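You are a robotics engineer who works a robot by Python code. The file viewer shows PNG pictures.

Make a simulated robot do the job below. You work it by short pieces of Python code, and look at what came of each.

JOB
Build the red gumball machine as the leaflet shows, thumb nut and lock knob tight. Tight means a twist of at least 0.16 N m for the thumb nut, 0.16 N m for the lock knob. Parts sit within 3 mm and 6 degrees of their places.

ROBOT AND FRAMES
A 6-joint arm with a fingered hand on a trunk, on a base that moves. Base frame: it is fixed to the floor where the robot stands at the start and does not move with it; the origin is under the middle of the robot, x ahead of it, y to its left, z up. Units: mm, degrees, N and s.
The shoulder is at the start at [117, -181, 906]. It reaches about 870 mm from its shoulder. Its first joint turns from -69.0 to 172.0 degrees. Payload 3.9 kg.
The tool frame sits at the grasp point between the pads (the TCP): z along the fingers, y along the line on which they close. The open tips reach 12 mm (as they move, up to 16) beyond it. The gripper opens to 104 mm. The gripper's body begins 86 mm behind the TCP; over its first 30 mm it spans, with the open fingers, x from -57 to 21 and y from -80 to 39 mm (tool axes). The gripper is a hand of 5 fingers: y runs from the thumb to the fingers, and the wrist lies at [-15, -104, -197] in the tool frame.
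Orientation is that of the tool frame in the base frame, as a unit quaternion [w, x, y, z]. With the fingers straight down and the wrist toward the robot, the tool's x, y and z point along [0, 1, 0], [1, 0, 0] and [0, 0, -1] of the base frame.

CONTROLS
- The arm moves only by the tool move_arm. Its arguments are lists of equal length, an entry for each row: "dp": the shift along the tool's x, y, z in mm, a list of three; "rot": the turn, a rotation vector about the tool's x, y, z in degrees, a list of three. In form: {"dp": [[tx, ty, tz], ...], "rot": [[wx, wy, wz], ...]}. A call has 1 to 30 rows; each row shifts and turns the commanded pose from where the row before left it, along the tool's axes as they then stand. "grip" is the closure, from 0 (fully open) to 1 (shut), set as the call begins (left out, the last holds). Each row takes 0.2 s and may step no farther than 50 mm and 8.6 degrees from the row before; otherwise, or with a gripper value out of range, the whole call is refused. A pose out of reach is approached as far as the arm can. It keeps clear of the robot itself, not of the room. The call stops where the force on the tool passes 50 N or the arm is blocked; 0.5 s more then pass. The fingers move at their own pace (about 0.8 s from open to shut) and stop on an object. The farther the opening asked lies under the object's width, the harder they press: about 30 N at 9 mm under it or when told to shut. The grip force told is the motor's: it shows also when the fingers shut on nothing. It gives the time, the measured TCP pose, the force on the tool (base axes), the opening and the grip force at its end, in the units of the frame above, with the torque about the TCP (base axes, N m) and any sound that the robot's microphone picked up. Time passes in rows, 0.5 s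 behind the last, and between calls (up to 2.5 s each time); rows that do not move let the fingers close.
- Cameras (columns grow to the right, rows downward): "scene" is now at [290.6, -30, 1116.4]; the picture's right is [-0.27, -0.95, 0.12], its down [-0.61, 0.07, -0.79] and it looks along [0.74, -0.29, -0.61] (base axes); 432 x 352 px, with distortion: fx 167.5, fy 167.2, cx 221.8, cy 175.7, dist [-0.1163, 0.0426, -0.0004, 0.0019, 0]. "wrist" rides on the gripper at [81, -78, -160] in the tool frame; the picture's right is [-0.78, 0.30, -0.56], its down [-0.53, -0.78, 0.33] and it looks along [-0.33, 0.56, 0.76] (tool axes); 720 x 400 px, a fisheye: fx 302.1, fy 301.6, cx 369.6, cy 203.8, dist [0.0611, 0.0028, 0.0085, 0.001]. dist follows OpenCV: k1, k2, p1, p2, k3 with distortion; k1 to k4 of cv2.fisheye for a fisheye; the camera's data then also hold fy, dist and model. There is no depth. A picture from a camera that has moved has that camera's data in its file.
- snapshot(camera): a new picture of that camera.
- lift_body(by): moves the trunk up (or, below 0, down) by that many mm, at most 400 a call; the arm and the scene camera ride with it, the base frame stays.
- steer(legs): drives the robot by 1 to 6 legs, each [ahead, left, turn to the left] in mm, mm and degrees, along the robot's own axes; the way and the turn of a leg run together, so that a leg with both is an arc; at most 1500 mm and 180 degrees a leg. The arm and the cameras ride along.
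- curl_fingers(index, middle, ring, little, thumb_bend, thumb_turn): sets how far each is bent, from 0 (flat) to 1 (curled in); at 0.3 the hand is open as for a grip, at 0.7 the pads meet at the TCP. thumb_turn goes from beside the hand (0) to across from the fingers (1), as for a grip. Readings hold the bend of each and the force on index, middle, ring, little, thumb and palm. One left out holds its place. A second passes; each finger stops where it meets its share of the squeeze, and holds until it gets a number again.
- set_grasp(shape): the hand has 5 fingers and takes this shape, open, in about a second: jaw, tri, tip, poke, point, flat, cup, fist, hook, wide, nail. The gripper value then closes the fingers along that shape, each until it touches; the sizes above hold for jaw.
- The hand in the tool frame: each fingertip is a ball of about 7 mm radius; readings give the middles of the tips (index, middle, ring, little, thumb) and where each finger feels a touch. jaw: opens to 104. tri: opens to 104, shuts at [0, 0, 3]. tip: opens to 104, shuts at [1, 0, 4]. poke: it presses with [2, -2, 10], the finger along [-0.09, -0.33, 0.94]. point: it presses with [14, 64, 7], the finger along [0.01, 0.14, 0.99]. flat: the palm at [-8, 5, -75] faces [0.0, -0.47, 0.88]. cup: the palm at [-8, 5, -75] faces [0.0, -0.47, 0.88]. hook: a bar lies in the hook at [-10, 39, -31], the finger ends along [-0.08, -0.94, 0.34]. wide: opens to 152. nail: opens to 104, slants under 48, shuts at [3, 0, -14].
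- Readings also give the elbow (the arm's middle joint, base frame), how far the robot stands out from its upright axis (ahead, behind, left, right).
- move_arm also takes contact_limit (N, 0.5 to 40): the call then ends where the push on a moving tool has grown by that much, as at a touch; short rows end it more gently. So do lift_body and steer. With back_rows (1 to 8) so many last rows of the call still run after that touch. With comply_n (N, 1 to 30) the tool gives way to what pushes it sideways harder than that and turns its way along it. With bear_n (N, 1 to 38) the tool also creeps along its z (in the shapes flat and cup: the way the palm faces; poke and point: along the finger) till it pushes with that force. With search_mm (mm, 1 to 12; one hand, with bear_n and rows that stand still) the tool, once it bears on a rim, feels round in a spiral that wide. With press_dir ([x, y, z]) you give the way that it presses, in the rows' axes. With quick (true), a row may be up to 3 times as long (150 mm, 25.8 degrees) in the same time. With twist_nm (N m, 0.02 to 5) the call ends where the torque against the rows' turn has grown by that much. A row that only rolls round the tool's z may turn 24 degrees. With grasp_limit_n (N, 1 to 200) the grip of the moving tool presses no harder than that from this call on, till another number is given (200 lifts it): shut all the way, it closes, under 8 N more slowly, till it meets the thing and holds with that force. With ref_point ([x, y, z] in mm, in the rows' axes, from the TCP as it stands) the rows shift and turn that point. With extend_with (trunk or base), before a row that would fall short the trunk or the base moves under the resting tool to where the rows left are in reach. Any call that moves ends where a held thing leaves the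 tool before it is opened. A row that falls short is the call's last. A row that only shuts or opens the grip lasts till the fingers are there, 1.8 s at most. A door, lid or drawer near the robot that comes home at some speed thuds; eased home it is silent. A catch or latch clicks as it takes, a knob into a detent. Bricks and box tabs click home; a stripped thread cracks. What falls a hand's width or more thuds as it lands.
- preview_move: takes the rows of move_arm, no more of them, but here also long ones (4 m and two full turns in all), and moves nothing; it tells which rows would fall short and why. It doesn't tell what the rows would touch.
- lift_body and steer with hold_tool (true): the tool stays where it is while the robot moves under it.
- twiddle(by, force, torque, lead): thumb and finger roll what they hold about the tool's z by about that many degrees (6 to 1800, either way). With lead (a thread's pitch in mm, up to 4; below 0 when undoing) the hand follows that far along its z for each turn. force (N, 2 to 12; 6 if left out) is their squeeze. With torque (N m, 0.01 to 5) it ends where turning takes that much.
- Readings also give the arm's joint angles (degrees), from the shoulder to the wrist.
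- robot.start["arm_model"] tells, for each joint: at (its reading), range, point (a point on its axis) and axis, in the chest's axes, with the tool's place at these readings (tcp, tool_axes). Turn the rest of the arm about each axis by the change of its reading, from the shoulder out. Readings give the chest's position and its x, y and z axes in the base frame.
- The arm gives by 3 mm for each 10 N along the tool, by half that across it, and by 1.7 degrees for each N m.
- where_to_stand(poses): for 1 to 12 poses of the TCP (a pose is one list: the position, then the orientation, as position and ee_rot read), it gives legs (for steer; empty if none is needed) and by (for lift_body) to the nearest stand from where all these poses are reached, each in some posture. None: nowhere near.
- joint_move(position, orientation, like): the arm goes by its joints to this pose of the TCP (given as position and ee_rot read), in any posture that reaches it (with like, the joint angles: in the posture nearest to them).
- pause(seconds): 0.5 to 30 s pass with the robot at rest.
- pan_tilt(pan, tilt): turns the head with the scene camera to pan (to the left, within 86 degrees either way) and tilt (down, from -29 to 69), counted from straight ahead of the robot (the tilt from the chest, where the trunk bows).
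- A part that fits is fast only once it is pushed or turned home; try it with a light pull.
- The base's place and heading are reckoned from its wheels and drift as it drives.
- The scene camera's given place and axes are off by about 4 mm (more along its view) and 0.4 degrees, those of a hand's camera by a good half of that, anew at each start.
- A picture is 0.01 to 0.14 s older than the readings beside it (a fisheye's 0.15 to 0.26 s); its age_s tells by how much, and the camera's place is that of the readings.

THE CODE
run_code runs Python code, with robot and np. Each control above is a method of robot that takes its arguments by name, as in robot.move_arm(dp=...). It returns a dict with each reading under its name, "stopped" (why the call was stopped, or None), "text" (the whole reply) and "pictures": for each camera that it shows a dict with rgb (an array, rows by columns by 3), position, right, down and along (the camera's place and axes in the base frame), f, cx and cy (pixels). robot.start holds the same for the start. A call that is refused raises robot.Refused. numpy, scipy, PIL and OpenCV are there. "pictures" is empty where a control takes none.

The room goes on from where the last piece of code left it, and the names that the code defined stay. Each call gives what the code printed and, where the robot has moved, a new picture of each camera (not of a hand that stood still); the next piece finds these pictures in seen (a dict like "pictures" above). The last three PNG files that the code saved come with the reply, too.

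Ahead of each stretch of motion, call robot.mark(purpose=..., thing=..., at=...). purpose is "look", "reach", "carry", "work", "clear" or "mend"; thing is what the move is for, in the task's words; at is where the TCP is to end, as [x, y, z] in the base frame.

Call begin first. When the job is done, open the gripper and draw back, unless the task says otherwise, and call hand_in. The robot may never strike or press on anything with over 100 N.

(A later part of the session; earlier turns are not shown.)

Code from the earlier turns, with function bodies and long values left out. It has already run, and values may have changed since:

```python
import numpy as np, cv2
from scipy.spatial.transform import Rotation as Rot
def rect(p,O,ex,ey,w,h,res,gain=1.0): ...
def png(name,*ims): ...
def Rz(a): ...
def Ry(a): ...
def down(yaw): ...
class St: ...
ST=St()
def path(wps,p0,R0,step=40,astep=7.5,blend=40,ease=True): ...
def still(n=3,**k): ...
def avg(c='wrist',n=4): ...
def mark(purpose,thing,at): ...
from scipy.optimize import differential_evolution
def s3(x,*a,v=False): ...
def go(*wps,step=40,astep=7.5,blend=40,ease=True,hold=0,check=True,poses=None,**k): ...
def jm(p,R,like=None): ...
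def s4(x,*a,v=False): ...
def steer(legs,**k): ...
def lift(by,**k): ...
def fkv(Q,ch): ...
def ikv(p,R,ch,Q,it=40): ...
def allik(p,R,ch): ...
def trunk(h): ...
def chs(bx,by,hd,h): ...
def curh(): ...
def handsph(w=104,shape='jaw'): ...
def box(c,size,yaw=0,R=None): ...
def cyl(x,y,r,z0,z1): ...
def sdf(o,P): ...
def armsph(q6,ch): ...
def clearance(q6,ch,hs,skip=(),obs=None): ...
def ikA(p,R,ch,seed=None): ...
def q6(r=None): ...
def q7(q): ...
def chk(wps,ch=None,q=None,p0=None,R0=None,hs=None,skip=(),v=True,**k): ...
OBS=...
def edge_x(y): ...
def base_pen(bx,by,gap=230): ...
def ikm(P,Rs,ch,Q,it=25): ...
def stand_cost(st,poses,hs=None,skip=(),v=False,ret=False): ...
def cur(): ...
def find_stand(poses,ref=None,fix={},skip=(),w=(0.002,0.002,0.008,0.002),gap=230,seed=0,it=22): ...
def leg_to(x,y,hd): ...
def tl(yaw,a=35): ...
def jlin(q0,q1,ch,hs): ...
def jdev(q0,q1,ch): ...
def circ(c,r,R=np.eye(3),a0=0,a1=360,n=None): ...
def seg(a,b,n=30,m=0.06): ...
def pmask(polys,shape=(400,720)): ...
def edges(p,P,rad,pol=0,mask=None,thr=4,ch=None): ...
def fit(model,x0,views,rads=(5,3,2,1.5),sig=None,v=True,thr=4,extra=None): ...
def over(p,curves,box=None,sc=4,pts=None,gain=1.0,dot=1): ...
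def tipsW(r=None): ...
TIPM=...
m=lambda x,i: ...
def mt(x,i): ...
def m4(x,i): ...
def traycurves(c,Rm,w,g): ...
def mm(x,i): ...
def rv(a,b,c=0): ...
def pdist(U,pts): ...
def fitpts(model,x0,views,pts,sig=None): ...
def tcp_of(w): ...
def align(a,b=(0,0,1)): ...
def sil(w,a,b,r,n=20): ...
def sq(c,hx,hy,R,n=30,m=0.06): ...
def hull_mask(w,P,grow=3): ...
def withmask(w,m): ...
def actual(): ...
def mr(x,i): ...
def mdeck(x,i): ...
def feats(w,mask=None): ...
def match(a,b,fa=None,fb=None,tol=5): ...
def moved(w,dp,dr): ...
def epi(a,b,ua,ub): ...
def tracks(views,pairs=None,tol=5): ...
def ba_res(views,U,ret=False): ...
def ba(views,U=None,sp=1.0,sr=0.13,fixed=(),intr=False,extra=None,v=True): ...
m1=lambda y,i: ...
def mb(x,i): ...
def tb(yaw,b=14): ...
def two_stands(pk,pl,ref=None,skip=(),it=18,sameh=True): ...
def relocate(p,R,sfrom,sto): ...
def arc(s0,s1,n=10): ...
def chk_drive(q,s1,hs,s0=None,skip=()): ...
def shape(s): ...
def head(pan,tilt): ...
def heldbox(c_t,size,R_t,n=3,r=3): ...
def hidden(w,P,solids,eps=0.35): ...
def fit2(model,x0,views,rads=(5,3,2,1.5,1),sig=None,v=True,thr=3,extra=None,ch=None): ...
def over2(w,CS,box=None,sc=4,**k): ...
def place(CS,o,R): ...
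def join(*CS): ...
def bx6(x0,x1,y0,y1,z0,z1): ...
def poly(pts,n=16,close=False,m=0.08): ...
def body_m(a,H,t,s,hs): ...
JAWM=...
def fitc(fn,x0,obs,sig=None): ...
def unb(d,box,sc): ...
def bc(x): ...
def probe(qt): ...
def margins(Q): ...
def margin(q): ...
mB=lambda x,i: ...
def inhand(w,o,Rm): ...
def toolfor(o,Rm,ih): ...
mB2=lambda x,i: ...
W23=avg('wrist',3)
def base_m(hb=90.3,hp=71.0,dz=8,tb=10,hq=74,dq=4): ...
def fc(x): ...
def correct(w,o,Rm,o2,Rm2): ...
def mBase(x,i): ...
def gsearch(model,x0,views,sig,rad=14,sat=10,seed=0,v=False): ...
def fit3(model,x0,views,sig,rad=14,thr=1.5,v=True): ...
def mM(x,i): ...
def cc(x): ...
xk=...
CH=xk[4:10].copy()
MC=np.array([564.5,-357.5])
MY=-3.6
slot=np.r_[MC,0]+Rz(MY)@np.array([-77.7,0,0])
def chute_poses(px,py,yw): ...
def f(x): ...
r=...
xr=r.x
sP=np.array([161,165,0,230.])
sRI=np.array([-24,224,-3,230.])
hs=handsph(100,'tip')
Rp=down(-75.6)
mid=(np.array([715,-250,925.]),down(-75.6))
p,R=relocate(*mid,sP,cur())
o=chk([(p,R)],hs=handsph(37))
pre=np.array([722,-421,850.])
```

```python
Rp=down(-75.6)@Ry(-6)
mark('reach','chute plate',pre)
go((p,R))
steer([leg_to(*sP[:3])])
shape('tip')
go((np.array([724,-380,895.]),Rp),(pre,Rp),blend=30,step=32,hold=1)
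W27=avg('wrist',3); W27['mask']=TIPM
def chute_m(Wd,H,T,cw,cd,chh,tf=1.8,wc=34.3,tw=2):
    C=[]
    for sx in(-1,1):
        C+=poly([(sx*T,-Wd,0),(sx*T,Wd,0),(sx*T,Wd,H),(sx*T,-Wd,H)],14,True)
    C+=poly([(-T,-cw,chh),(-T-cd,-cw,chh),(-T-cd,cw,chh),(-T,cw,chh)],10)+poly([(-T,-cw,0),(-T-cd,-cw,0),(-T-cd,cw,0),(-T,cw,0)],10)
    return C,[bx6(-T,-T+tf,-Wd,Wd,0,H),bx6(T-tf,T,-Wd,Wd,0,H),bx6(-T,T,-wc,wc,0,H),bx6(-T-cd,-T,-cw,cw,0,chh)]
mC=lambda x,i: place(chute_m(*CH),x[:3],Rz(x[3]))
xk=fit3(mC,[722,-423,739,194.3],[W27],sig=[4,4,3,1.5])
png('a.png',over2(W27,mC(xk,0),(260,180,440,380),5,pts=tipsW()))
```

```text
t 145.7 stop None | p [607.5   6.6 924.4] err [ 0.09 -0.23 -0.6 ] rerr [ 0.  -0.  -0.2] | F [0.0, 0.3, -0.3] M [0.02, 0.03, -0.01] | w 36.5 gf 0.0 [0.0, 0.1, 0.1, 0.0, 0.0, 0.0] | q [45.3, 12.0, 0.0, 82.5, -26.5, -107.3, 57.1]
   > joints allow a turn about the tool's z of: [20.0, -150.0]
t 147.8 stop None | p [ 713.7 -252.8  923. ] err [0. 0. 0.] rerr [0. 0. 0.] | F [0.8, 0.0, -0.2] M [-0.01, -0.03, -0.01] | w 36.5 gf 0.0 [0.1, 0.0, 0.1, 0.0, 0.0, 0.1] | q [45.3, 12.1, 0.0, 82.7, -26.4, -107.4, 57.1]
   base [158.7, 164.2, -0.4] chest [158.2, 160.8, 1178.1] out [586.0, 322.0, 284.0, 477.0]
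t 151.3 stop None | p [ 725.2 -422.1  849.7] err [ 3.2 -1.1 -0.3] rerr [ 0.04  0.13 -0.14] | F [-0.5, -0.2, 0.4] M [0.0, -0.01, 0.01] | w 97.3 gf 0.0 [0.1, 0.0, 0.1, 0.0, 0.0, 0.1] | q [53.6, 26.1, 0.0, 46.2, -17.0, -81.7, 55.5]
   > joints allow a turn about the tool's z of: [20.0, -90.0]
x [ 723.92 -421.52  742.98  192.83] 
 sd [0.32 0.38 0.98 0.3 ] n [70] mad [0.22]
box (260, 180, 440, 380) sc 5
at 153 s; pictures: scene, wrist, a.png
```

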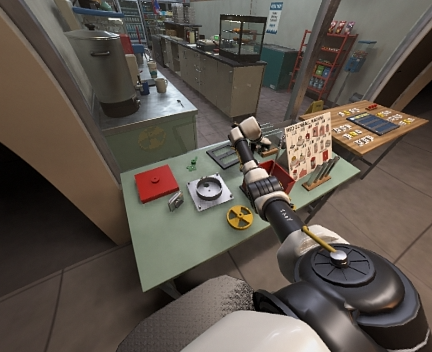

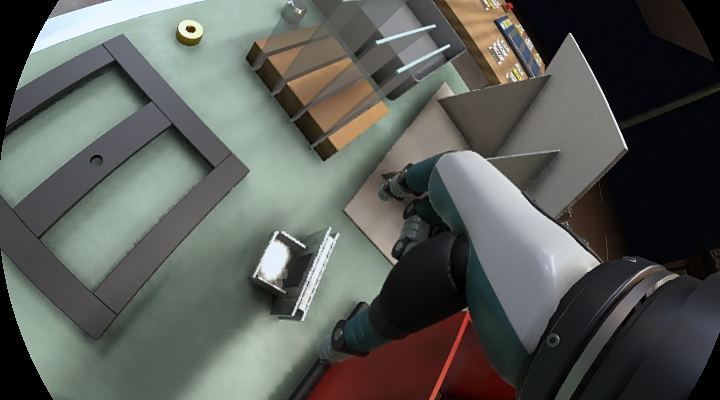

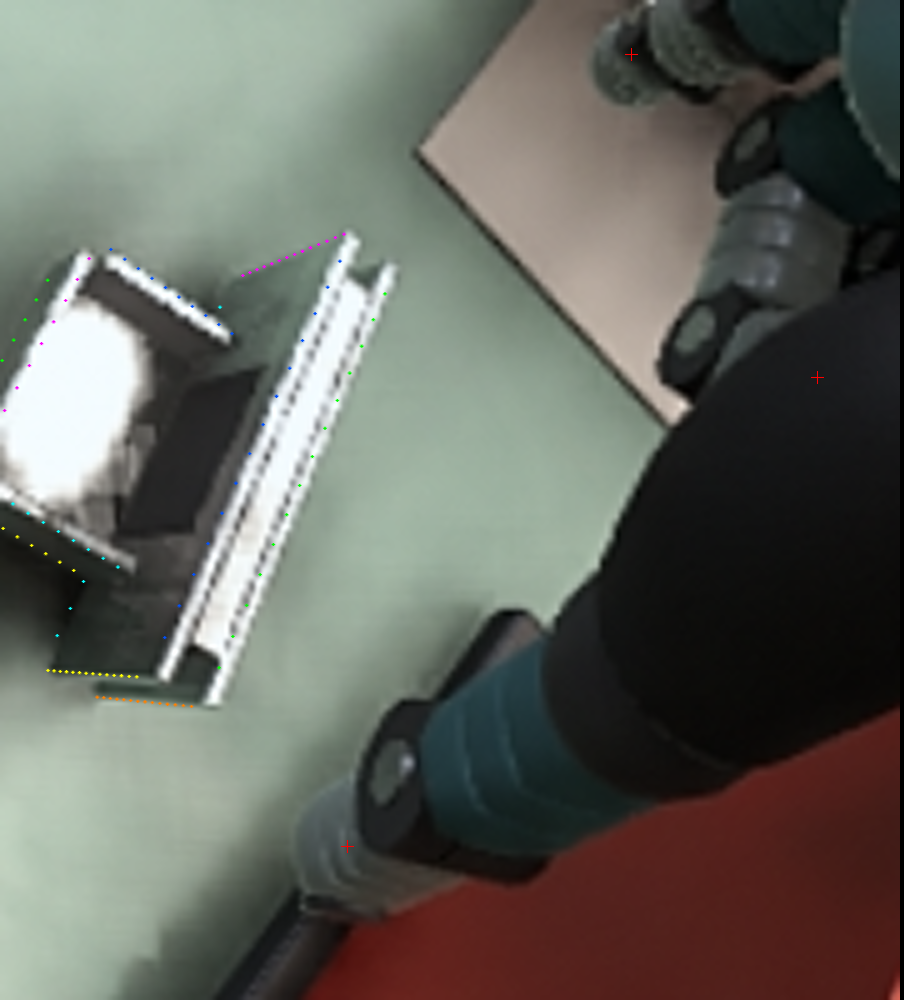

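```python
Rk=Rz(xk[3]); png('b.png',rect(W27,xk[:3]+Rk@[-15,50,44],Rk@[0,-1,0],Rk@[1,0,0],100,30,16))
def to(w,p,R=None):
    """command that brings the tool, as picture w places it, to p"""
    return ST.p+(np.asarray(p,float)-tcp_of(w)[0])
Rp=down(xk[3]-270)@Ry(-6)
ball=xk[:3]+Rk@[0.4,0,35]; pg=to(W27,ball-Rp@np.array([0.3,-0.5,2.3])); print(pg)
mark('reach','chute plate',pg)
go((pg+[0,0,16],Rp),step=20,hold=1)
W28=avg('wrist',3); W28['mask']=TIPM
xk2=fit3(mC,xk,[W28],sig=[2,2,2,1])
png('a.png',over2(W28,mC(xk2,0),(260,160,440,380),5,pts=tipsW())); print(tcp_of(W28)[0]-ST.p)
```

```text
[ 721.18 -421.23  780.63]
t 155.3 stop None | p [ 721.4 -420.   797.5] err [0.22 1.23 0.87] rerr [-0.14 -0.14 -0.4 ] | F [-0.2, -0.2, 0.2] M [0.01, 0.0, -0.01] | w 97.3 gf 0.0 [0.1, 0.0, 0.0, 0.0, 0.1, 0.1] | q [52.8, 24.6, 0.0, 37.9, -19.0, -74.4, 61.3]
   > joints allow a turn about the tool's z of: [10.0, -80.0]
x [ 722.87 -420.25  741.26  192.78] 
 sd [0.31 0.35 0.64 0.3 ] n [67] mad [0.17]
box (260, 160, 440, 380) sc 5
[0.59 1.61 0.9 ]
at 157 s; pictures: scene, wrist, b.png, a.png
```

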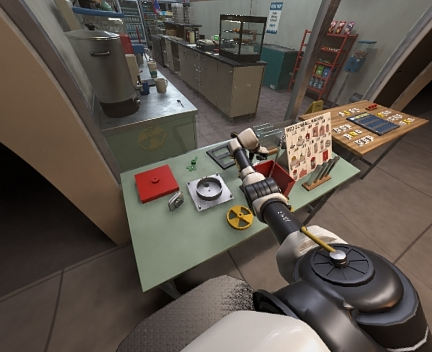

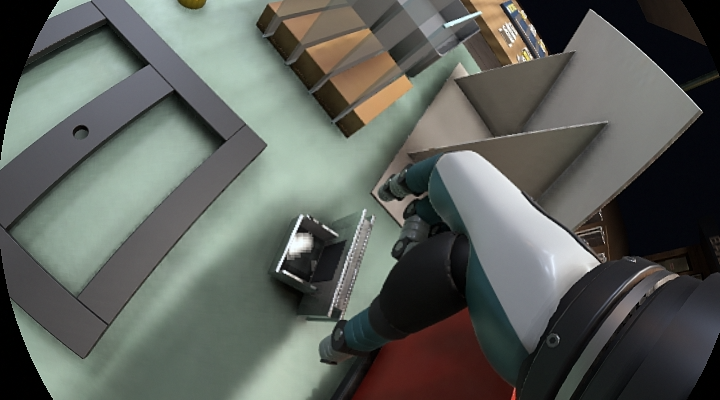

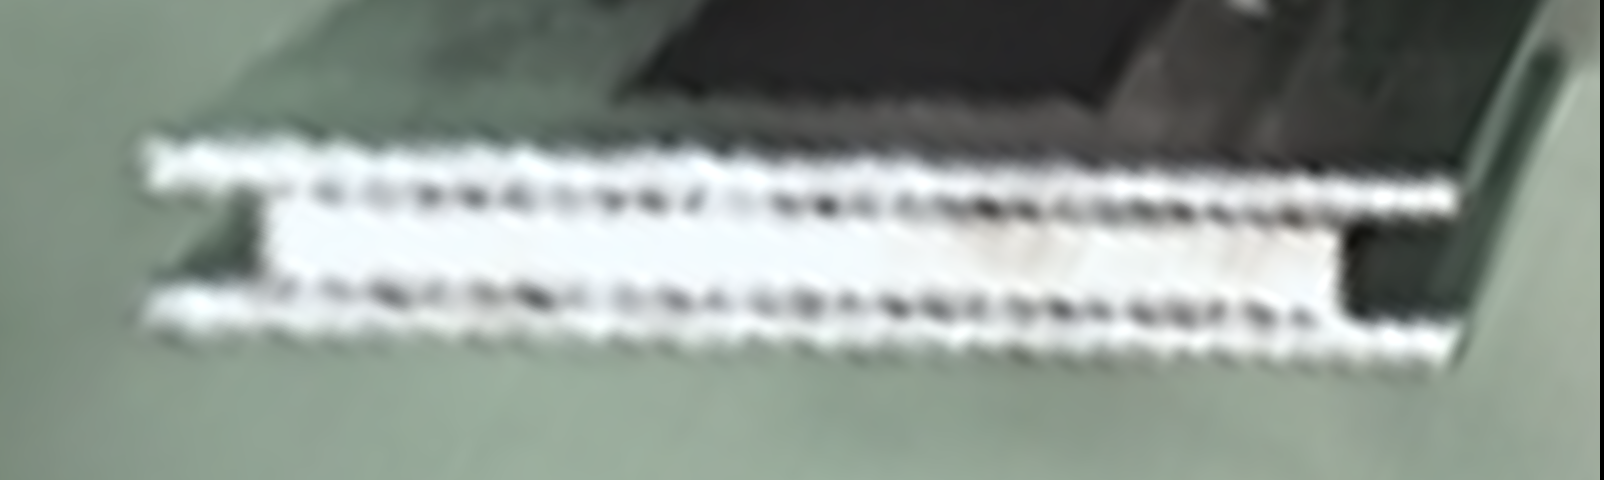

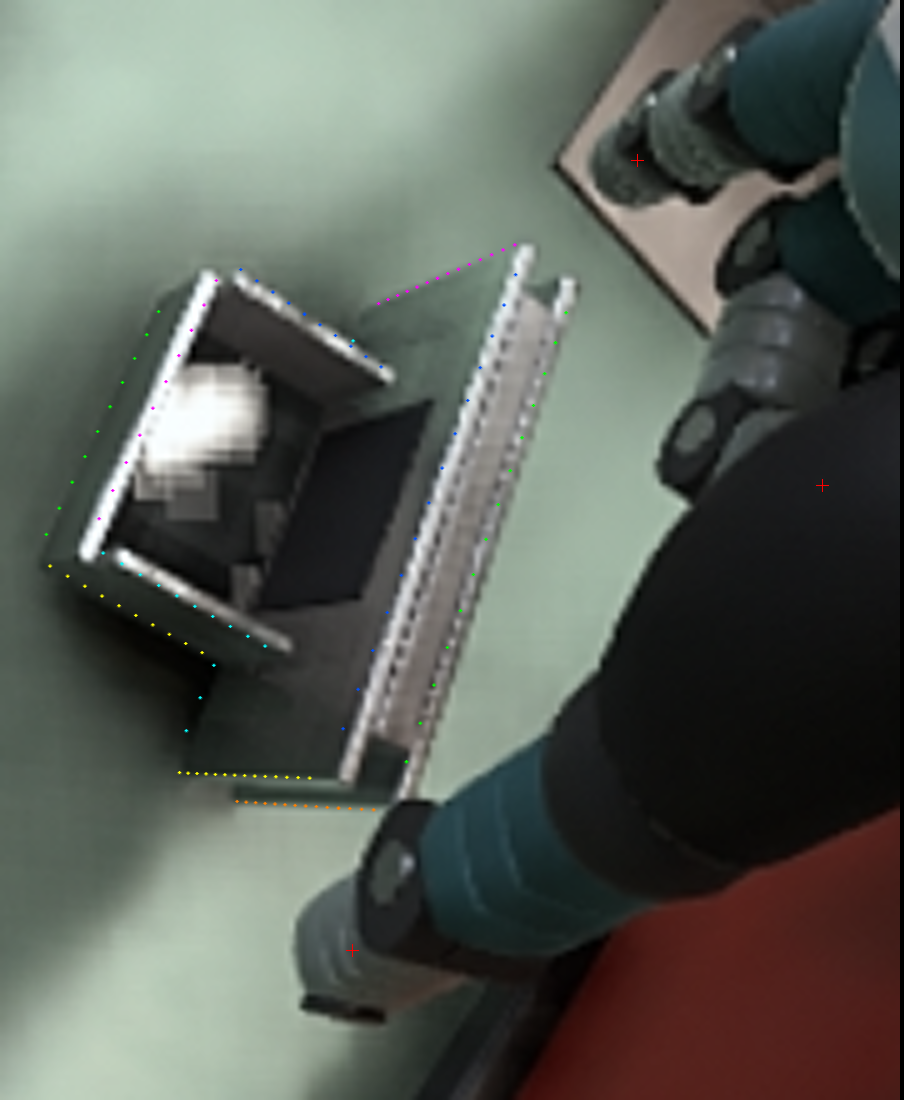

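```python
def plate_m(Wd,H,T,tf=2.3,wc=33.8):
    C=[]
    for sx in(-1,1): C+=poly([(sx*T,-Wd,0),(sx*T,Wd,0),(sx*T,Wd,H),(sx*T,-Wd,H)],18,True)
    for sy in(-1,1): C+=[seg((-T+tf,sy*wc,H),(T-tf,sy*wc,H),4,.2)]+[seg((sx*(T-tf),sy*wc,H),(sx*(T-tf),sy*Wd,H),5,.15) for sx in(-1,1)]
    return C,[bx6(-T,-T+tf,-Wd,Wd,0,H),bx6(T-tf,T,-Wd,Wd,0,H),bx6(-T,T,-wc,wc,0,H)]
def chute_m(Wd,H,T,cw=23.5,cd=34,chh=20):
    C,S=plate_m(Wd,H,T); return C,S+[bx6(-T-cd,-T,-cw,cw,0,chh)]
mC2=lambda x,i: place(chute_m(*x[7:10]),x[:3]+(x[4:7] if i==0 else 0),Rz(x[3]))
xk3=fit3(mC2,[722,-420.3,741.3,191.4,1,-1.3,1.7,41.3,44,5.6],[W27,W28],sig=[1,1,1,.5,1,1,1,.3,1,.3]); CH=xk3[7:10]
png('a.png',over2(W28,mC2(xk3,1),(280,195,390,330),8))
Rk=Rz(xk3[3]); Rp=down(xk3[3]-270)@Ry(-6)
ball=xk3[:3]+Rk@[0,0,CH[1]-9]; pg=to(W28,ball-Rp@np.array([0.3,-0.5,2.3])); print(pg)
mark('reach','chute plate',pg)
r=go((pg,Rp),step=4,ease=False,contact_limit=3)
if not r['stopped']: r=still(1,grip=1.0,grasp_limit_n=14); print(r['fingertips'])
```

```text
x [ 721.91 -420.41  741.83  194.33    0.99   -1.53    0.6    41.14   43.65    5.75] 
 sd [0.37 0.42 1.09 0.19 0.32 0.34 0.81 0.2  0.63 0.09] n [84, 68] mad [0.13, 0.16]
box (280, 195, 390, 330) sc 8
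[ 721.39 -422.52  777.9 ]
t 159.4 stop None | p [ 721.5 -423.3  778. ] err [ 0.11 -0.78  0.1 ] rerr [ 0.14  0.14 -0.31] | F [-0.3, 0.0, 0.6] M [0.01, 0.0, 0.01] | w 97.3 gf 0.0 [0.1, 0.1, 0.1, 0.1, 0.0, 0.0] | q [53.4, 24.5, 0.0, 33.3, -19.3, -69.8, 61.2]
   > joints allow a turn about the tool's z of: [10.0, -80.0]
t 161.3 stop None | p [ 721.6 -423.2  778.5] err [ 0.21 -0.68  0.6 ] rerr [ 0.15  0.03 -0.42] | F [0.1, 0.0, 0.4] M [-0.04, -0.04, 0.03] | w 81.4 gf 13.8 [14.9, 0.0, 0.0, 0.0, 13.9, 0.1] | q [53.3, 24.5, 0.0, 33.5, -19.3, -69.9, 61.2]
   > mean force: [-0.06, 0.1, 0.3]
   > touch: [[-0.3, 40.5, 3.5], -, -, -, [1.3, -42.8, -0.5]]
   > joints allow a turn about the tool's z of: [10.0, -80.0]
[[0.3, 44.1, 4.5], [-8.7, -4.5, -53.6], [-24.0, -6.5, -60.2], [-36.2, -8.2, -67.3], [0.2, -47.0, 3.2]]
at 161 s; pictures: scene, wrist, a.png
```

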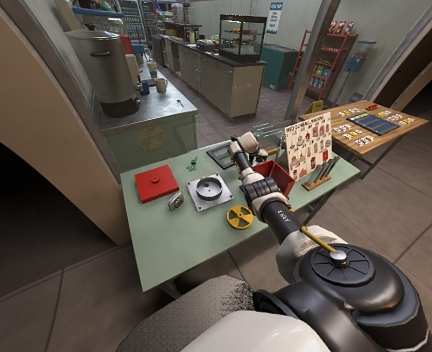

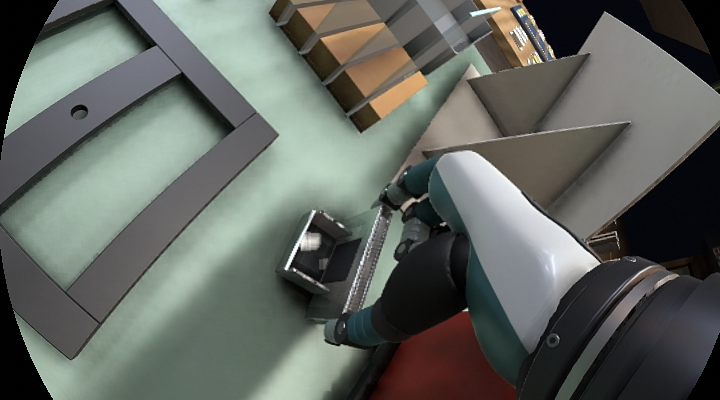

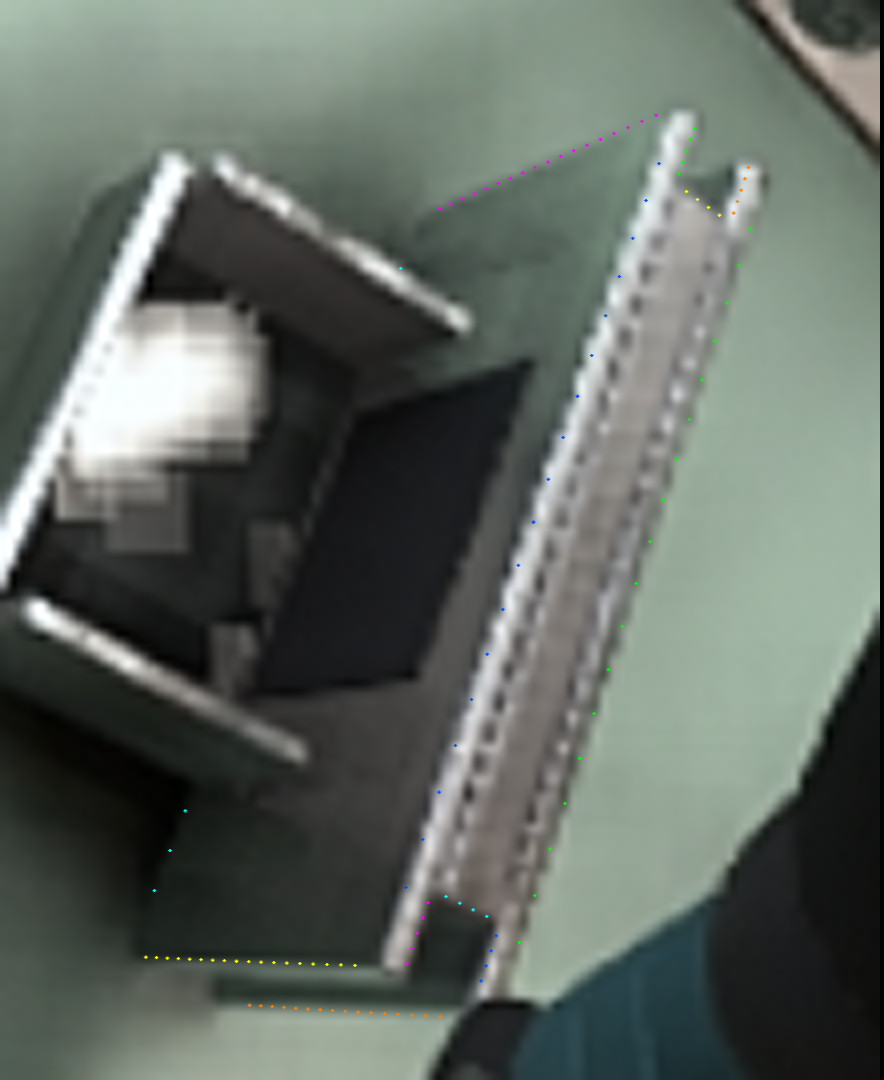

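```python
W29=avg('wrist',3)
ihC=inhand(W29,xk3[:3]+(tcp_of(W29)[0]-ST.p)-(tcp_of(W28)[0]-(pg*0+[720.81,-421.23,796.63])),Rk)
hsC=np.r_[handsph(83,'tip'),heldbox(np.array([14,0,18]),[46,84,44],np.eye(3))]
OBS.pop('chute',None)
A=np.array([552,-38,778.]); RA=down(69)@Ry(-6)
w1=[(pg+[0,0,30],Rp),(np.array([730,-380,900.]),Rp),(np.array([735,-110,900.]),down(-5)@Ry(-6))]
o=chk(w1,hs=hsC,blend=30); chk_drive(o['q'],sRI,hsC)
p,R=relocate(*w1[-1],cur(),sRI); print(p)
o=chk([(A+[0,0,60],RA),(A,RA)],chs(*sRI),q=o['q'],p0=p,R0=R,hs=hsC,skip=('table',))
```

```text
err 0.0 sv 43 margin 19 dq 9 q [ 36.   2. 101.  -5. -96.  -0.] {'table': (-9, 51), 'body': (28, 5), 'rod': (53, 65), 'panes': (62, 19)}
drive {'deck': (75, 51), 'coin': (87, 55), 'wheel': (89, 39), 'lid': (105, 55)} basepen 0
[539.27 -76.06 900.  ]
err 0.0 sv 85 margin 16 dq 8 q [ 41.  13.  74.  45. -93. -70.] {'wheel': (23, 37), 'deck': (53, 31), 'body': (126, 0), 'coin': (133, 8)}
at 161 s; pictures: none, as the robot has not moved
```

```python
mark('carry','chute plate',A)
r=go(*w1,blend=30,step=32,astep=6.5)
steer([leg_to(*sRI[:3])])
r=go((A+[0,0,60],RA),(A+[0,0,18],RA),blend=20,hold=1)
W30=avg('wrist',3); W30['mask']=TIPM
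p,R_=tcp_of(W30); Rb=R_@ihC[1]
mC=lambda x,i: place(chute_m(*CH),x[:3],rv(*x[3:6])@Rb)
xk=fit3(mC,np.r_[p+R_@ihC[0],0,0,0],[W30],sig=[2,2,2,3,3,1.5]); print(Rot.from_matrix(rv(*xk[3:])@Rb).as_euler('xyz',degrees=True),p)
png('a.png',over2(W30,mC(xk,0),(260,180,420,360),5))
```

```text
t 165.1 stop None | p [ 735.7 -110.5  898.9] err [ 0.7 -0.5 -1.1] rerr [-0.    0.06 -0.12] | F [1.1, 0.2, -1.2] M [0.01, 0.0, 0.01] | w 81.5 gf 14.0 [15.9, 0.0, 0.0, 0.0, 13.9, 0.0] | q [36.3, 2.4, 0.0, 101.1, -5.3, -95.9, -0.2]
   > touch: [[0.1, 40.0, 3.6], -, -, -, [0.4, -44.7, 0.8]]
   > joints allow a turn about the tool's z of: [100.0, -80.0]
t 167.0 stop None | p [542.2 -75.8 901.6] err [0. 0. 0.] rerr [0. 0. 0.] | F [0.4, -0.5, -1.0] M [-0.03, -0.01, -0.03] | w 81.5 gf 13.4 [16.0, 0.0, 0.1, 0.1, 13.8, 0.1] | q [36.4, 2.4, 0.0, 101.1, -5.4, -96.0, -0.2]
   > touch: [[-0.7, 40.1, 4.0], -, -, -, [-0.2, -43.9, 0.3]]
   base [-17.2, 224.4, -2.8] chest [-23.3, 220.2, 1178.7] out [631.0, 311.0, 294.0, 325.0]
t 169.9 stop None | p [552.4 -37.3 795.6] err [ 0.4  0.7 -0.4] rerr [0.33 0.23 0.13] | F [0.4, -1.6, -1.6] M [0.02, 0.03, 0.01] | w 81.5 gf 13.7 [16.2, 0.1, 0.0, 0.0, 14.1, 0.0] | q [40.1, 13.1, 0.0, 78.3, 46.0, -96.0, -67.4]
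   > touch: [[0.0, 39.9, 3.7], -, -, -, [-0.6, -44.4, 0.1]]
   > joints allow a turn about the tool's z of: [220.0, -60.0]
x [557.   -41.6  759.03  -2.55  -6.32  -0.35] 
 sd [0.82 0.45 0.88 0.61 0.57 0.34] n [64] mad [0.09]
[  0.14  -6.65 -21.11] [554.45 -38.49 796.1 ]
box (260, 180, 420, 360) sc 5
at 170 s; pictures: scene, wrist, a.png
```

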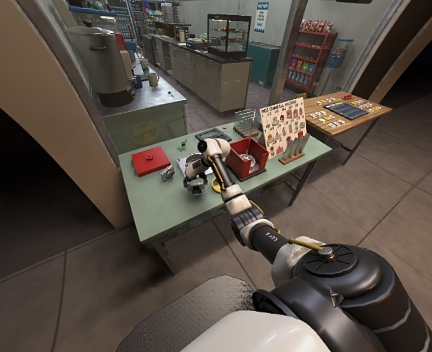

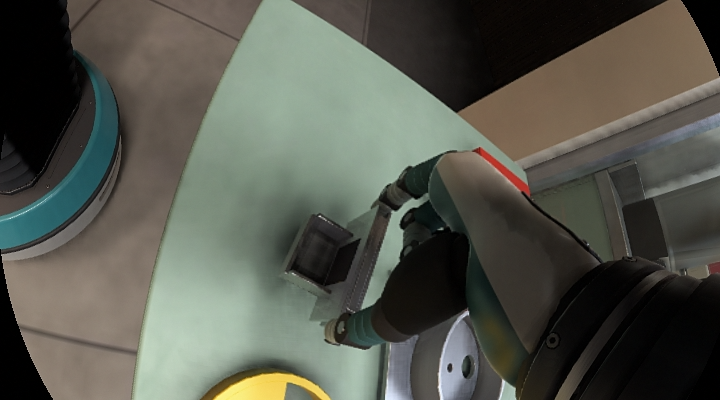

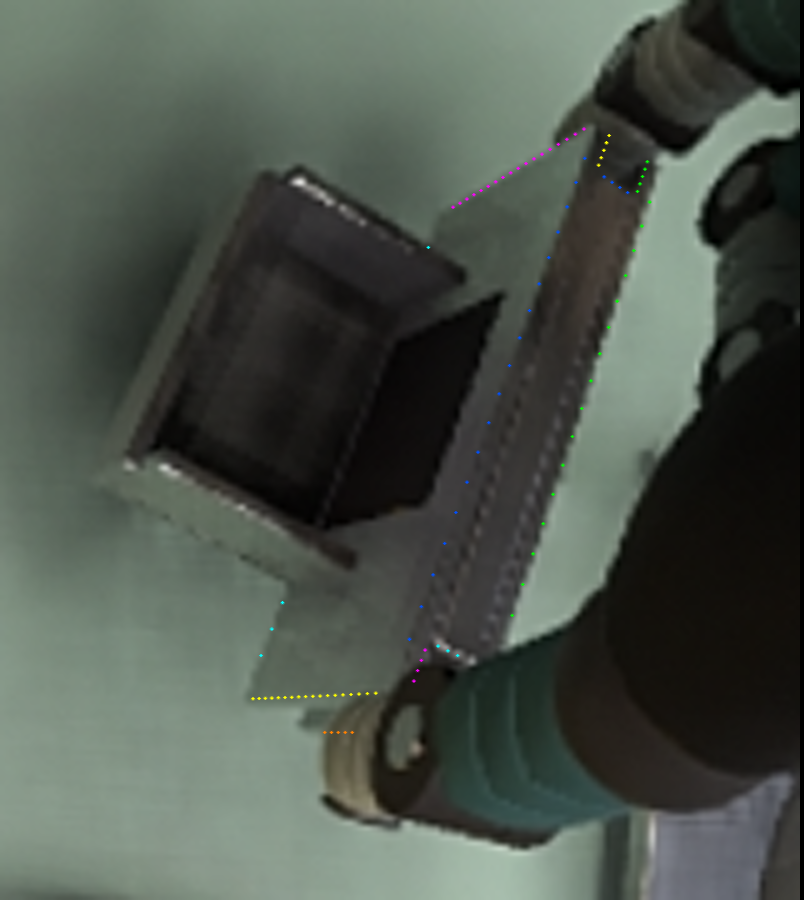

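```python
pc_,Rc_=correct(W30,xk[:3],rv(*xk[3:])@Rb,[555,-40,746],Rz(-21))
mark('carry','chute plate',pc_-[0,0,6])
poses=path([(pc_,Rc_)],ST.p,ST.R,step=7,astep=3,ease=False)+path([(pc_-[0,0,14],Rc_)],pc_,Rc_,step=1.5,ease=False)
r=go(poses=poses,contact_limit=2.5); ST.R=Rc_
mark('clear','chute plate',ST.p+[0,0,45])
still(1,grip=0.0)
Rg=down(-21); pa=np.array([555,-40,830.])+Rz(-21)@[0,14,0]
mark('reach','chute plate',pa)
go((ST.p+[0,0,35],Rc_),(pa,Rg),blend=20,step=30)
shape('jaw')
W31=avg('wrist',3); W31['mask']=JAWM
mC=lambda x,i: place(chute_m(*CH),x[:3],Rz(x[3]))
xk=fit3(mC,[555,-40,741,-21],[W31],sig=[3,3,3,1.5])
png('a.png',over2(W31,mC(xk,0),(230,180,420,380),5))
```

```text
t 172.0 stop stopped in row 8: the force on the tool changed by as much as was asked; the commanded pose now lies on the row's line, as far along as the tool got | p [553.9 -37.  779.2] err [-0.16  0.87 10.08] rerr [ 0.22 -0.13 -0.2 ] | F [0.0, 0.8, 0.0] M [0.05, -0.04, -0.03] | w 81.5 gf 14.9 [16.7, 0.1, 0.0, 0.0, 14.3, 0.1] | q [44.7, 12.5, 0.0, 67.5, 46.4, -97.0, -68.4]
   > touch: [[-0.6, 40.2, 4.3], -, -, -, [0.3, -43.7, 0.4]]
   > joints allow a turn about the tool's z of: [200.0, -30.0]
   > stopped in row 8: the force on the tool changed by as much as was asked; the commanded pose now lies on the row's line, as far along as the tool got
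t 177.2 stop None | p [553.8 -37.2 779.2] err [-0.1 -0.2  0. ] rerr [ 0.11 -0.11 -0.2 ] | F [0.2, -0.1, -0.1] M [0.0, -0.01, -0.02] | w 98.2 gf 0.1 [0.1, 0.1, 0.0, 0.0, 0.0, 0.1] | q [44.7, 12.5, 0.0, 67.5, 46.2, -97.0, -68.4]
   > mean force: [0.03, -0.05, -0.02]
   > joints allow a turn about the tool's z of: [200.0, -30.0]
t 181.2 stop None | p [562.2 -26.9 829.9] err [ 2.18  0.03 -0.1 ] rerr [-0.12 -0.22  0.22] | F [0.1, -0.1, 0.1] M [-0.02, -0.01, 0.0] | w 98.1 gf 0.1 [0.1, 0.0, 0.0, 0.1, 0.0, 0.0] | q [32.1, -6.6, 0.0, 91.4, -17.6, -83.1, 15.7]
   > joints allow a turn about the tool's z of: [110.0, -130.0]
x [554.34 -39.09 739.23 -20.93] 
 sd [0.67 0.97 2.62 0.3 ] n [56] mad [0.15]
box (230, 180, 420, 380) sc 5
at 184 s; pictures: scene, wrist, a.png
```

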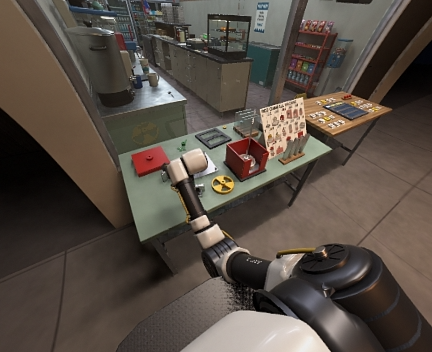

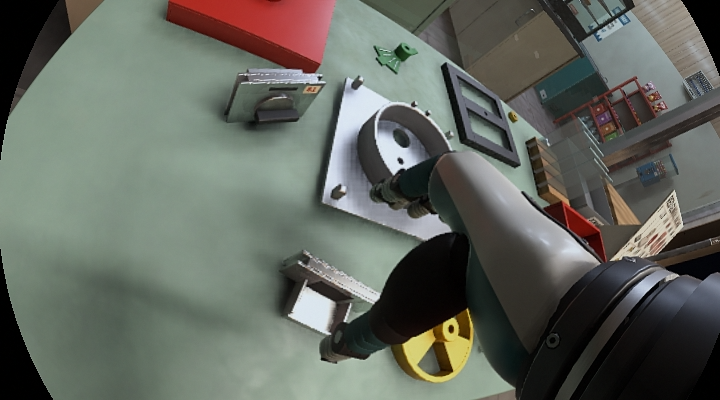

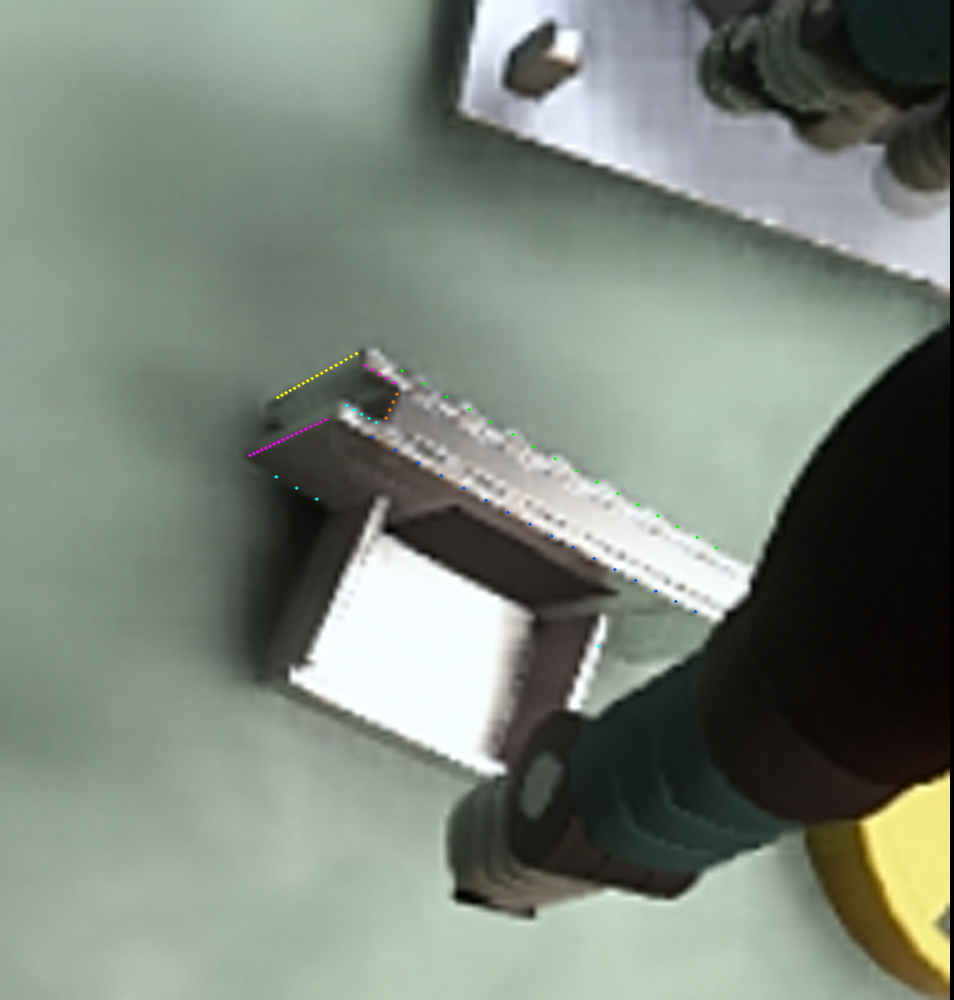

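```python
Rk=Rz(xk[3]); Rg=down(xk[3]); ball=np.array([xk[0],xk[1],739.8])+Rk@[0,14,CH[1]-11.5]; pg=to(W31,ball-Rg@np.array([0,-1,3.5])); print(pg)
mark('reach','chute plate',pg)
go((pg+[0,0,25],Rg),(pg,Rg),step=12,blend=10,grip=0.68)
r=still(1,grip=1.0,grasp_limit_n=20); print(r['fingertips'])
W32=avg('wrist',3)
CM=pmask([[(352,222),(366,205),(398,182),(440,150),(482,148),(540,200),(600,254),(640,250),(720,285),(720,400),(505,400),(470,305),(395,322),(375,302),(344,290),(343,258),(372,262),(388,262),(380,250),(356,240)]])
W32['mask']=CM
mC=lambda x,i: place(chute_m(*CH),x[:3],rv(*x[3:6])@Rb)
Rb=Rk; xk2=fit3(mC,[xk[0],xk[1],739.8,0,0,0],[W32],sig=[2,2,2,1,1,1.5])
png('a.png',over2(W32,mC(xk2,0),(270,190,430,340),6))
```

```text
[558.84 -25.8  776.49]
t 186.6 stop None | p [559.8 -27.  776.6] err [ 0.96 -1.2   0.11] rerr [-0.09 -0.06  0.15] | F [-1.1, -0.7, -0.3] M [0.03, 0.0, -0.01] | w 32.3 gf 0.0 [0.0, 0.0, 0.1, 0.0, 0.0, 0.0] | q [28.3, -6.2, 0.0, 86.5, -17.6, -74.7, 17.9]
   > joints allow a turn about the tool's z of: [100.0, -120.0]
t 188.3 stop None | p [559.8 -27.2 776.7] err [ 0.96 -1.4   0.21] rerr [-0.12 -0.22  0.15] | F [0.3, -0.3, 0.1] M [0.0, -0.01, -0.03] | w 5.6 gf 19.8 [11.3, 5.6, 1.8, 0.0, 18.6, 0.0] | q [28.3, -6.2, 0.0, 86.5, -17.6, -74.7, 17.9]
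   > mean force: [-0.02, -0.18, 0.0]
   > touch: [[7.4, 7.1, 3.7], [-10.0, 3.9, 3.9], [-27.0, 1.7, -0.2], -, [1.1, -5.7, 3.1]]
   > joints allow a turn about the tool's z of: [100.0, -120.0]
[[6.0, 11.1, 4.4], [-11.0, 8.7, 4.2], [-27.6, 7.4, 0.3], [-42.3, 6.6, -12.1], [1.9, -11.9, 2.7]]
x [554.42 -38.29 738.8    1.68   1.78  -6.06] 
 sd [0.98 1.05 2.53 0.78 0.69 1.14] n [32] mad [0.14]
box (270, 190, 430, 340) sc 6
at 188 s; pictures: scene, wrist, a.png
```

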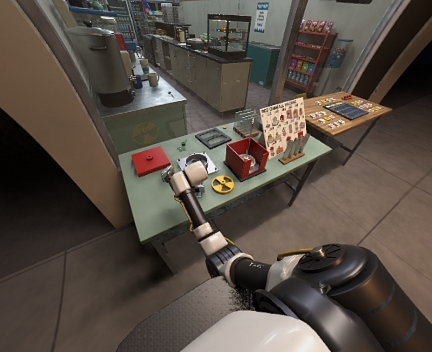

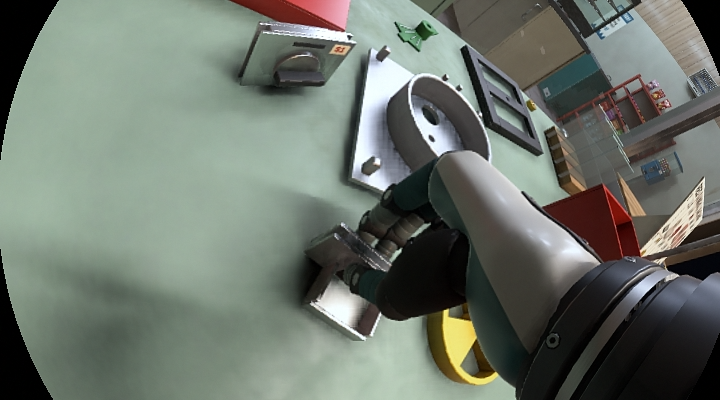

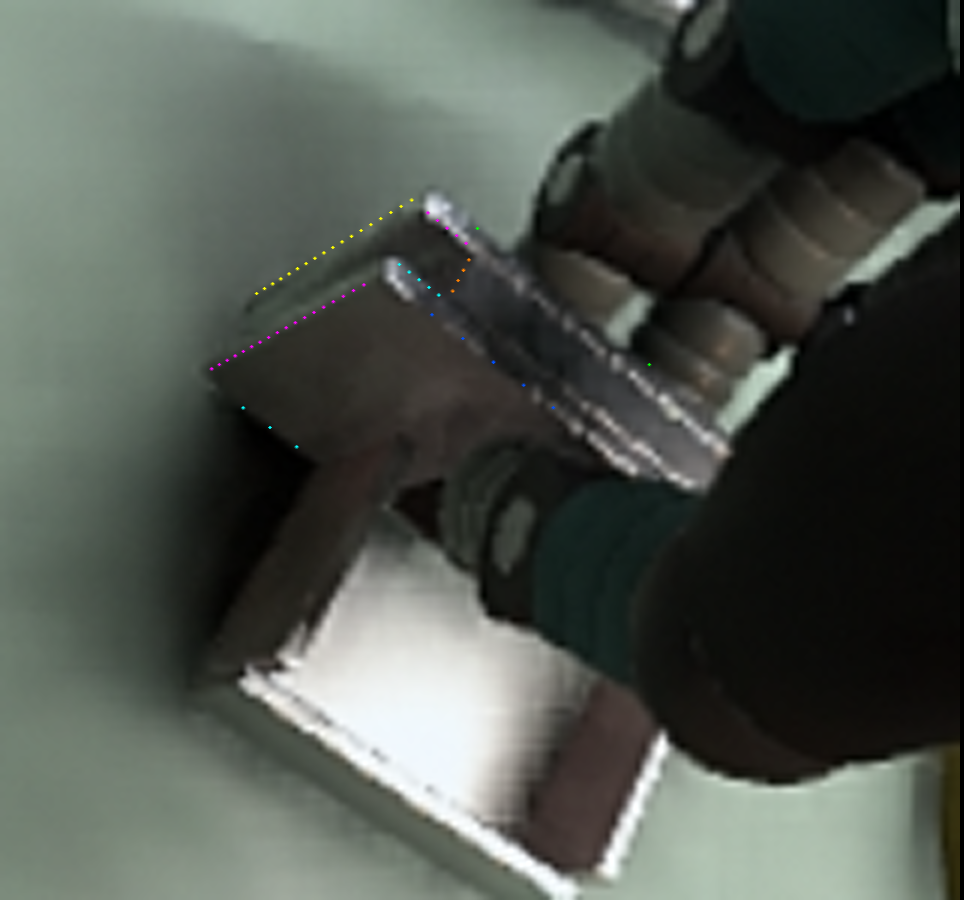

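```python
Rb=Rk@Rz(-8); ihC=inhand(W32,xk2[:3],Rb)
hsC=np.r_[handsph(12),np.c_[np.array([[a,b,c] for a in(-40,-20,0,6) for b in(-41,-20,0,20,41) for c in(0,20)])@ihC[1].T+ihC[0],np.full(40,1)]]
pt,Rt=toolfor(slot+[-4,0,888],Rz(MY),ihC)
wp=[(ST.p+[-5,-10,60],Rg),(np.array([500,-180,935.]),Rt),(pt,Rt)]
o=chk(wp,hs=hsC,skip=('table',))
mark('carry','chute plate',pt)
r=go(*wp,step=34,hold=1)
W33=avg('wrist',4); W33['mask']=CM
png('a.png',over(W33,[],(230,150,450,400),5,gain=1.3))
```

```text
err 0.0 sv 53 margin 7 dq 14 q [ 32.  56.  84.  61. -77. -12.] {'body': (17, 68), 'wheel': (29, 68), 'rod': (33, 31), 'deck': (45, 19)}
t 191.4 stop None | p [ 484.6 -343.   924.5] err [ 1.27 -2.52 -0.1 ] rerr [-0.06  0.11  0.07] | F [0.1, 0.5, -1.4] M [0.03, 0.01, -0.01] | w 4.7 gf 19.8 [11.2, 5.2, 2.1, 0.0, 18.4, 0.1] | q [32.5, 55.2, 0.0, 84.0, 60.5, -78.0, -11.9]
   > touch: [[6.7, 6.5, 3.9], [-10.2, 4.7, 3.3], [-26.6, 2.8, 0.8], -, [0.2, -6.3, 3.0]]
   > joints allow a turn about the tool's z of: [150.0, -50.0]
box (230, 150, 450, 400) sc 5
at 191 s; pictures: scene, wrist, a.png
```

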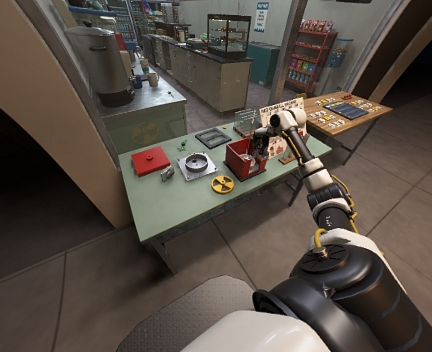

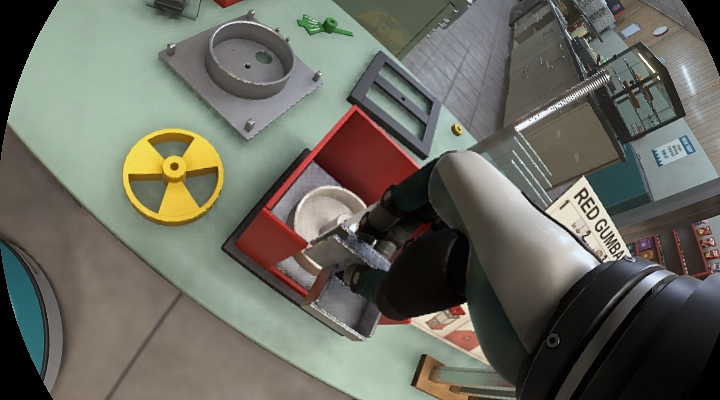

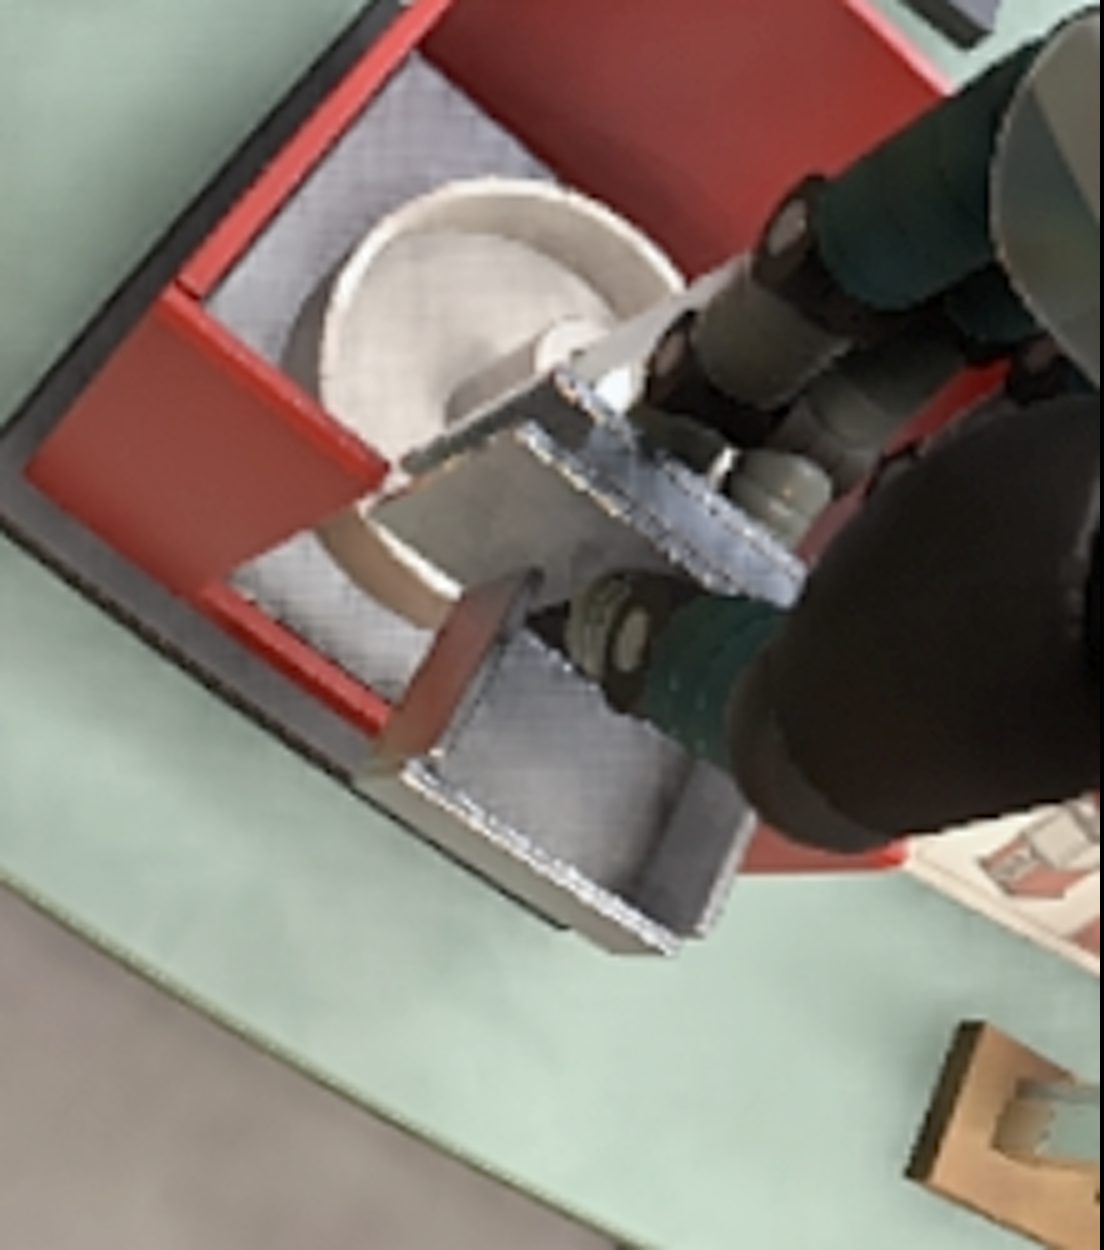

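```python
def cup_m(T,cw,cd,hs_,hf,tw=2.0):
    x1=-T-cd; C=[]
    for s in(-1,1):
        C+=[seg((-T,s*cw,hs_),(x1+tw,s*cw,hs_),10),seg((-T,s*(cw-tw),hs_),(x1+tw,s*(cw-tw),hs_),10),seg((-T,s*cw,0),(x1,s*cw,0),10),seg((x1,s*cw,0),(x1,s*cw,hf),6,.15),seg((-T,s*cw,0),(-T,s*cw,hs_),6,.15)]
    C+=[seg((x1,-cw,hf),(x1,cw,hf),14),seg((x1+tw,-cw,hf),(x1+tw,cw,hf),14),seg((x1,-cw,0),(x1,cw,0),14)]
    return C,[bx6(x1,-T,cw-tw,cw,0,min(hs_,hf)),bx6(x1,-T,-cw,-cw+tw,0,min(hs_,hf)),bx6(x1+tw,-T,cw-tw,cw,0,hs_),bx6(x1+tw,-T,-cw,-cw+tw,0,hs_),bx6(x1,x1+tw,-cw,cw,0,hf),bx6(x1,-T,-cw,cw,0,2)]
def chute_m(Wd,H,T,cw,cd,hs_,hf): return join(plate_m(Wd,H,T),cup_m(T,cw,cd,hs_,hf))
def cpts(x):
    cw,cd,hs_,hf=x; T=CH[2]
    L={'f0':(-T,cw-1,hs_),'f1':(-T-cd+2,cw-1,hs_),'n0':(-T,-cw+1,hs_),'n1':(-T-cd+2,-cw+1,hs_),'w0':(-T-cd+1,cw,hf),'w1':(-T-cd+1,-cw,hf),'b1':(-T-cd,-cw,0)}
    return {k:xk3[:3]+Rz(xk3[3])@np.array(v) for k,v in L.items()}
g=fitc(cpts,[23.5,33,21,18],[(W28,unb({'f0':(394,378),'f1':(236,274),'n0':(291,648),'n1':(117,554),'w0':(209,271),'w1':(86,559),'b1':(43,563)},(260,160),5))])
VV=[W27,W28,W31,withmask(W23,None)]
P0=np.array([[722.9,-421.9,742.4,194.3],[721.9,-420.4,741.8,194.3],[554.3,-39.1,739.2,-20.9],[720.4,-428.3,739,194.3]])
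mA=lambda x,i: place(chute_m(*x[:7]),x[7+4*i:10+4*i],Rz(x[10+4*i]))
for i in range(4): P0[i]=gsearch(lambda x,_:place(chute_m(*CH,*g),x[:3],Rz(x[3])),P0[i],[VV[i]],[1.5,1.5,2,.6])
xa=fit2(mA,np.r_[CH,g,P0.ravel()],VV,rads=(1.5,1.2,1),sig=[.02,1,.3,1,1,1,1]+[3,3,3,1]*4,thr=1.5)
png('a.png',*[over2(VV[i],mA(xa,i),None,5) for i in(1,2,3)])
```

```text
corners x [23.32 32.   20.72 14.46] res 1.3
x [  41.14   44.19    5.74   23.27   32.68   21.72   16.18  722.72 -422.15  741.36  194.51  721.83 -420.61  740.62  194.63  553.7   -38.24  741.3   -20.98
  720.51 -428.15  738.31  193.7 ] 
 sd [0.02 0.41 0.06 0.07 0.17 0.44 0.52 0.24 0.26 0.77 0.15 0.24 0.24 0.63 0.17 0.21 0.38 0.94 0.27 0.62 2.33 1.97 0.19] n [171, 162, 105, 102] mad [0.1, 0.14, 0.09, 0.19]
box (252, 193, 387, 336) sc 5
box (264, 235, 388, 348) sc 5
box (177, 71, 272, 170) sc 5
at 191 s; pictures: a.png
```

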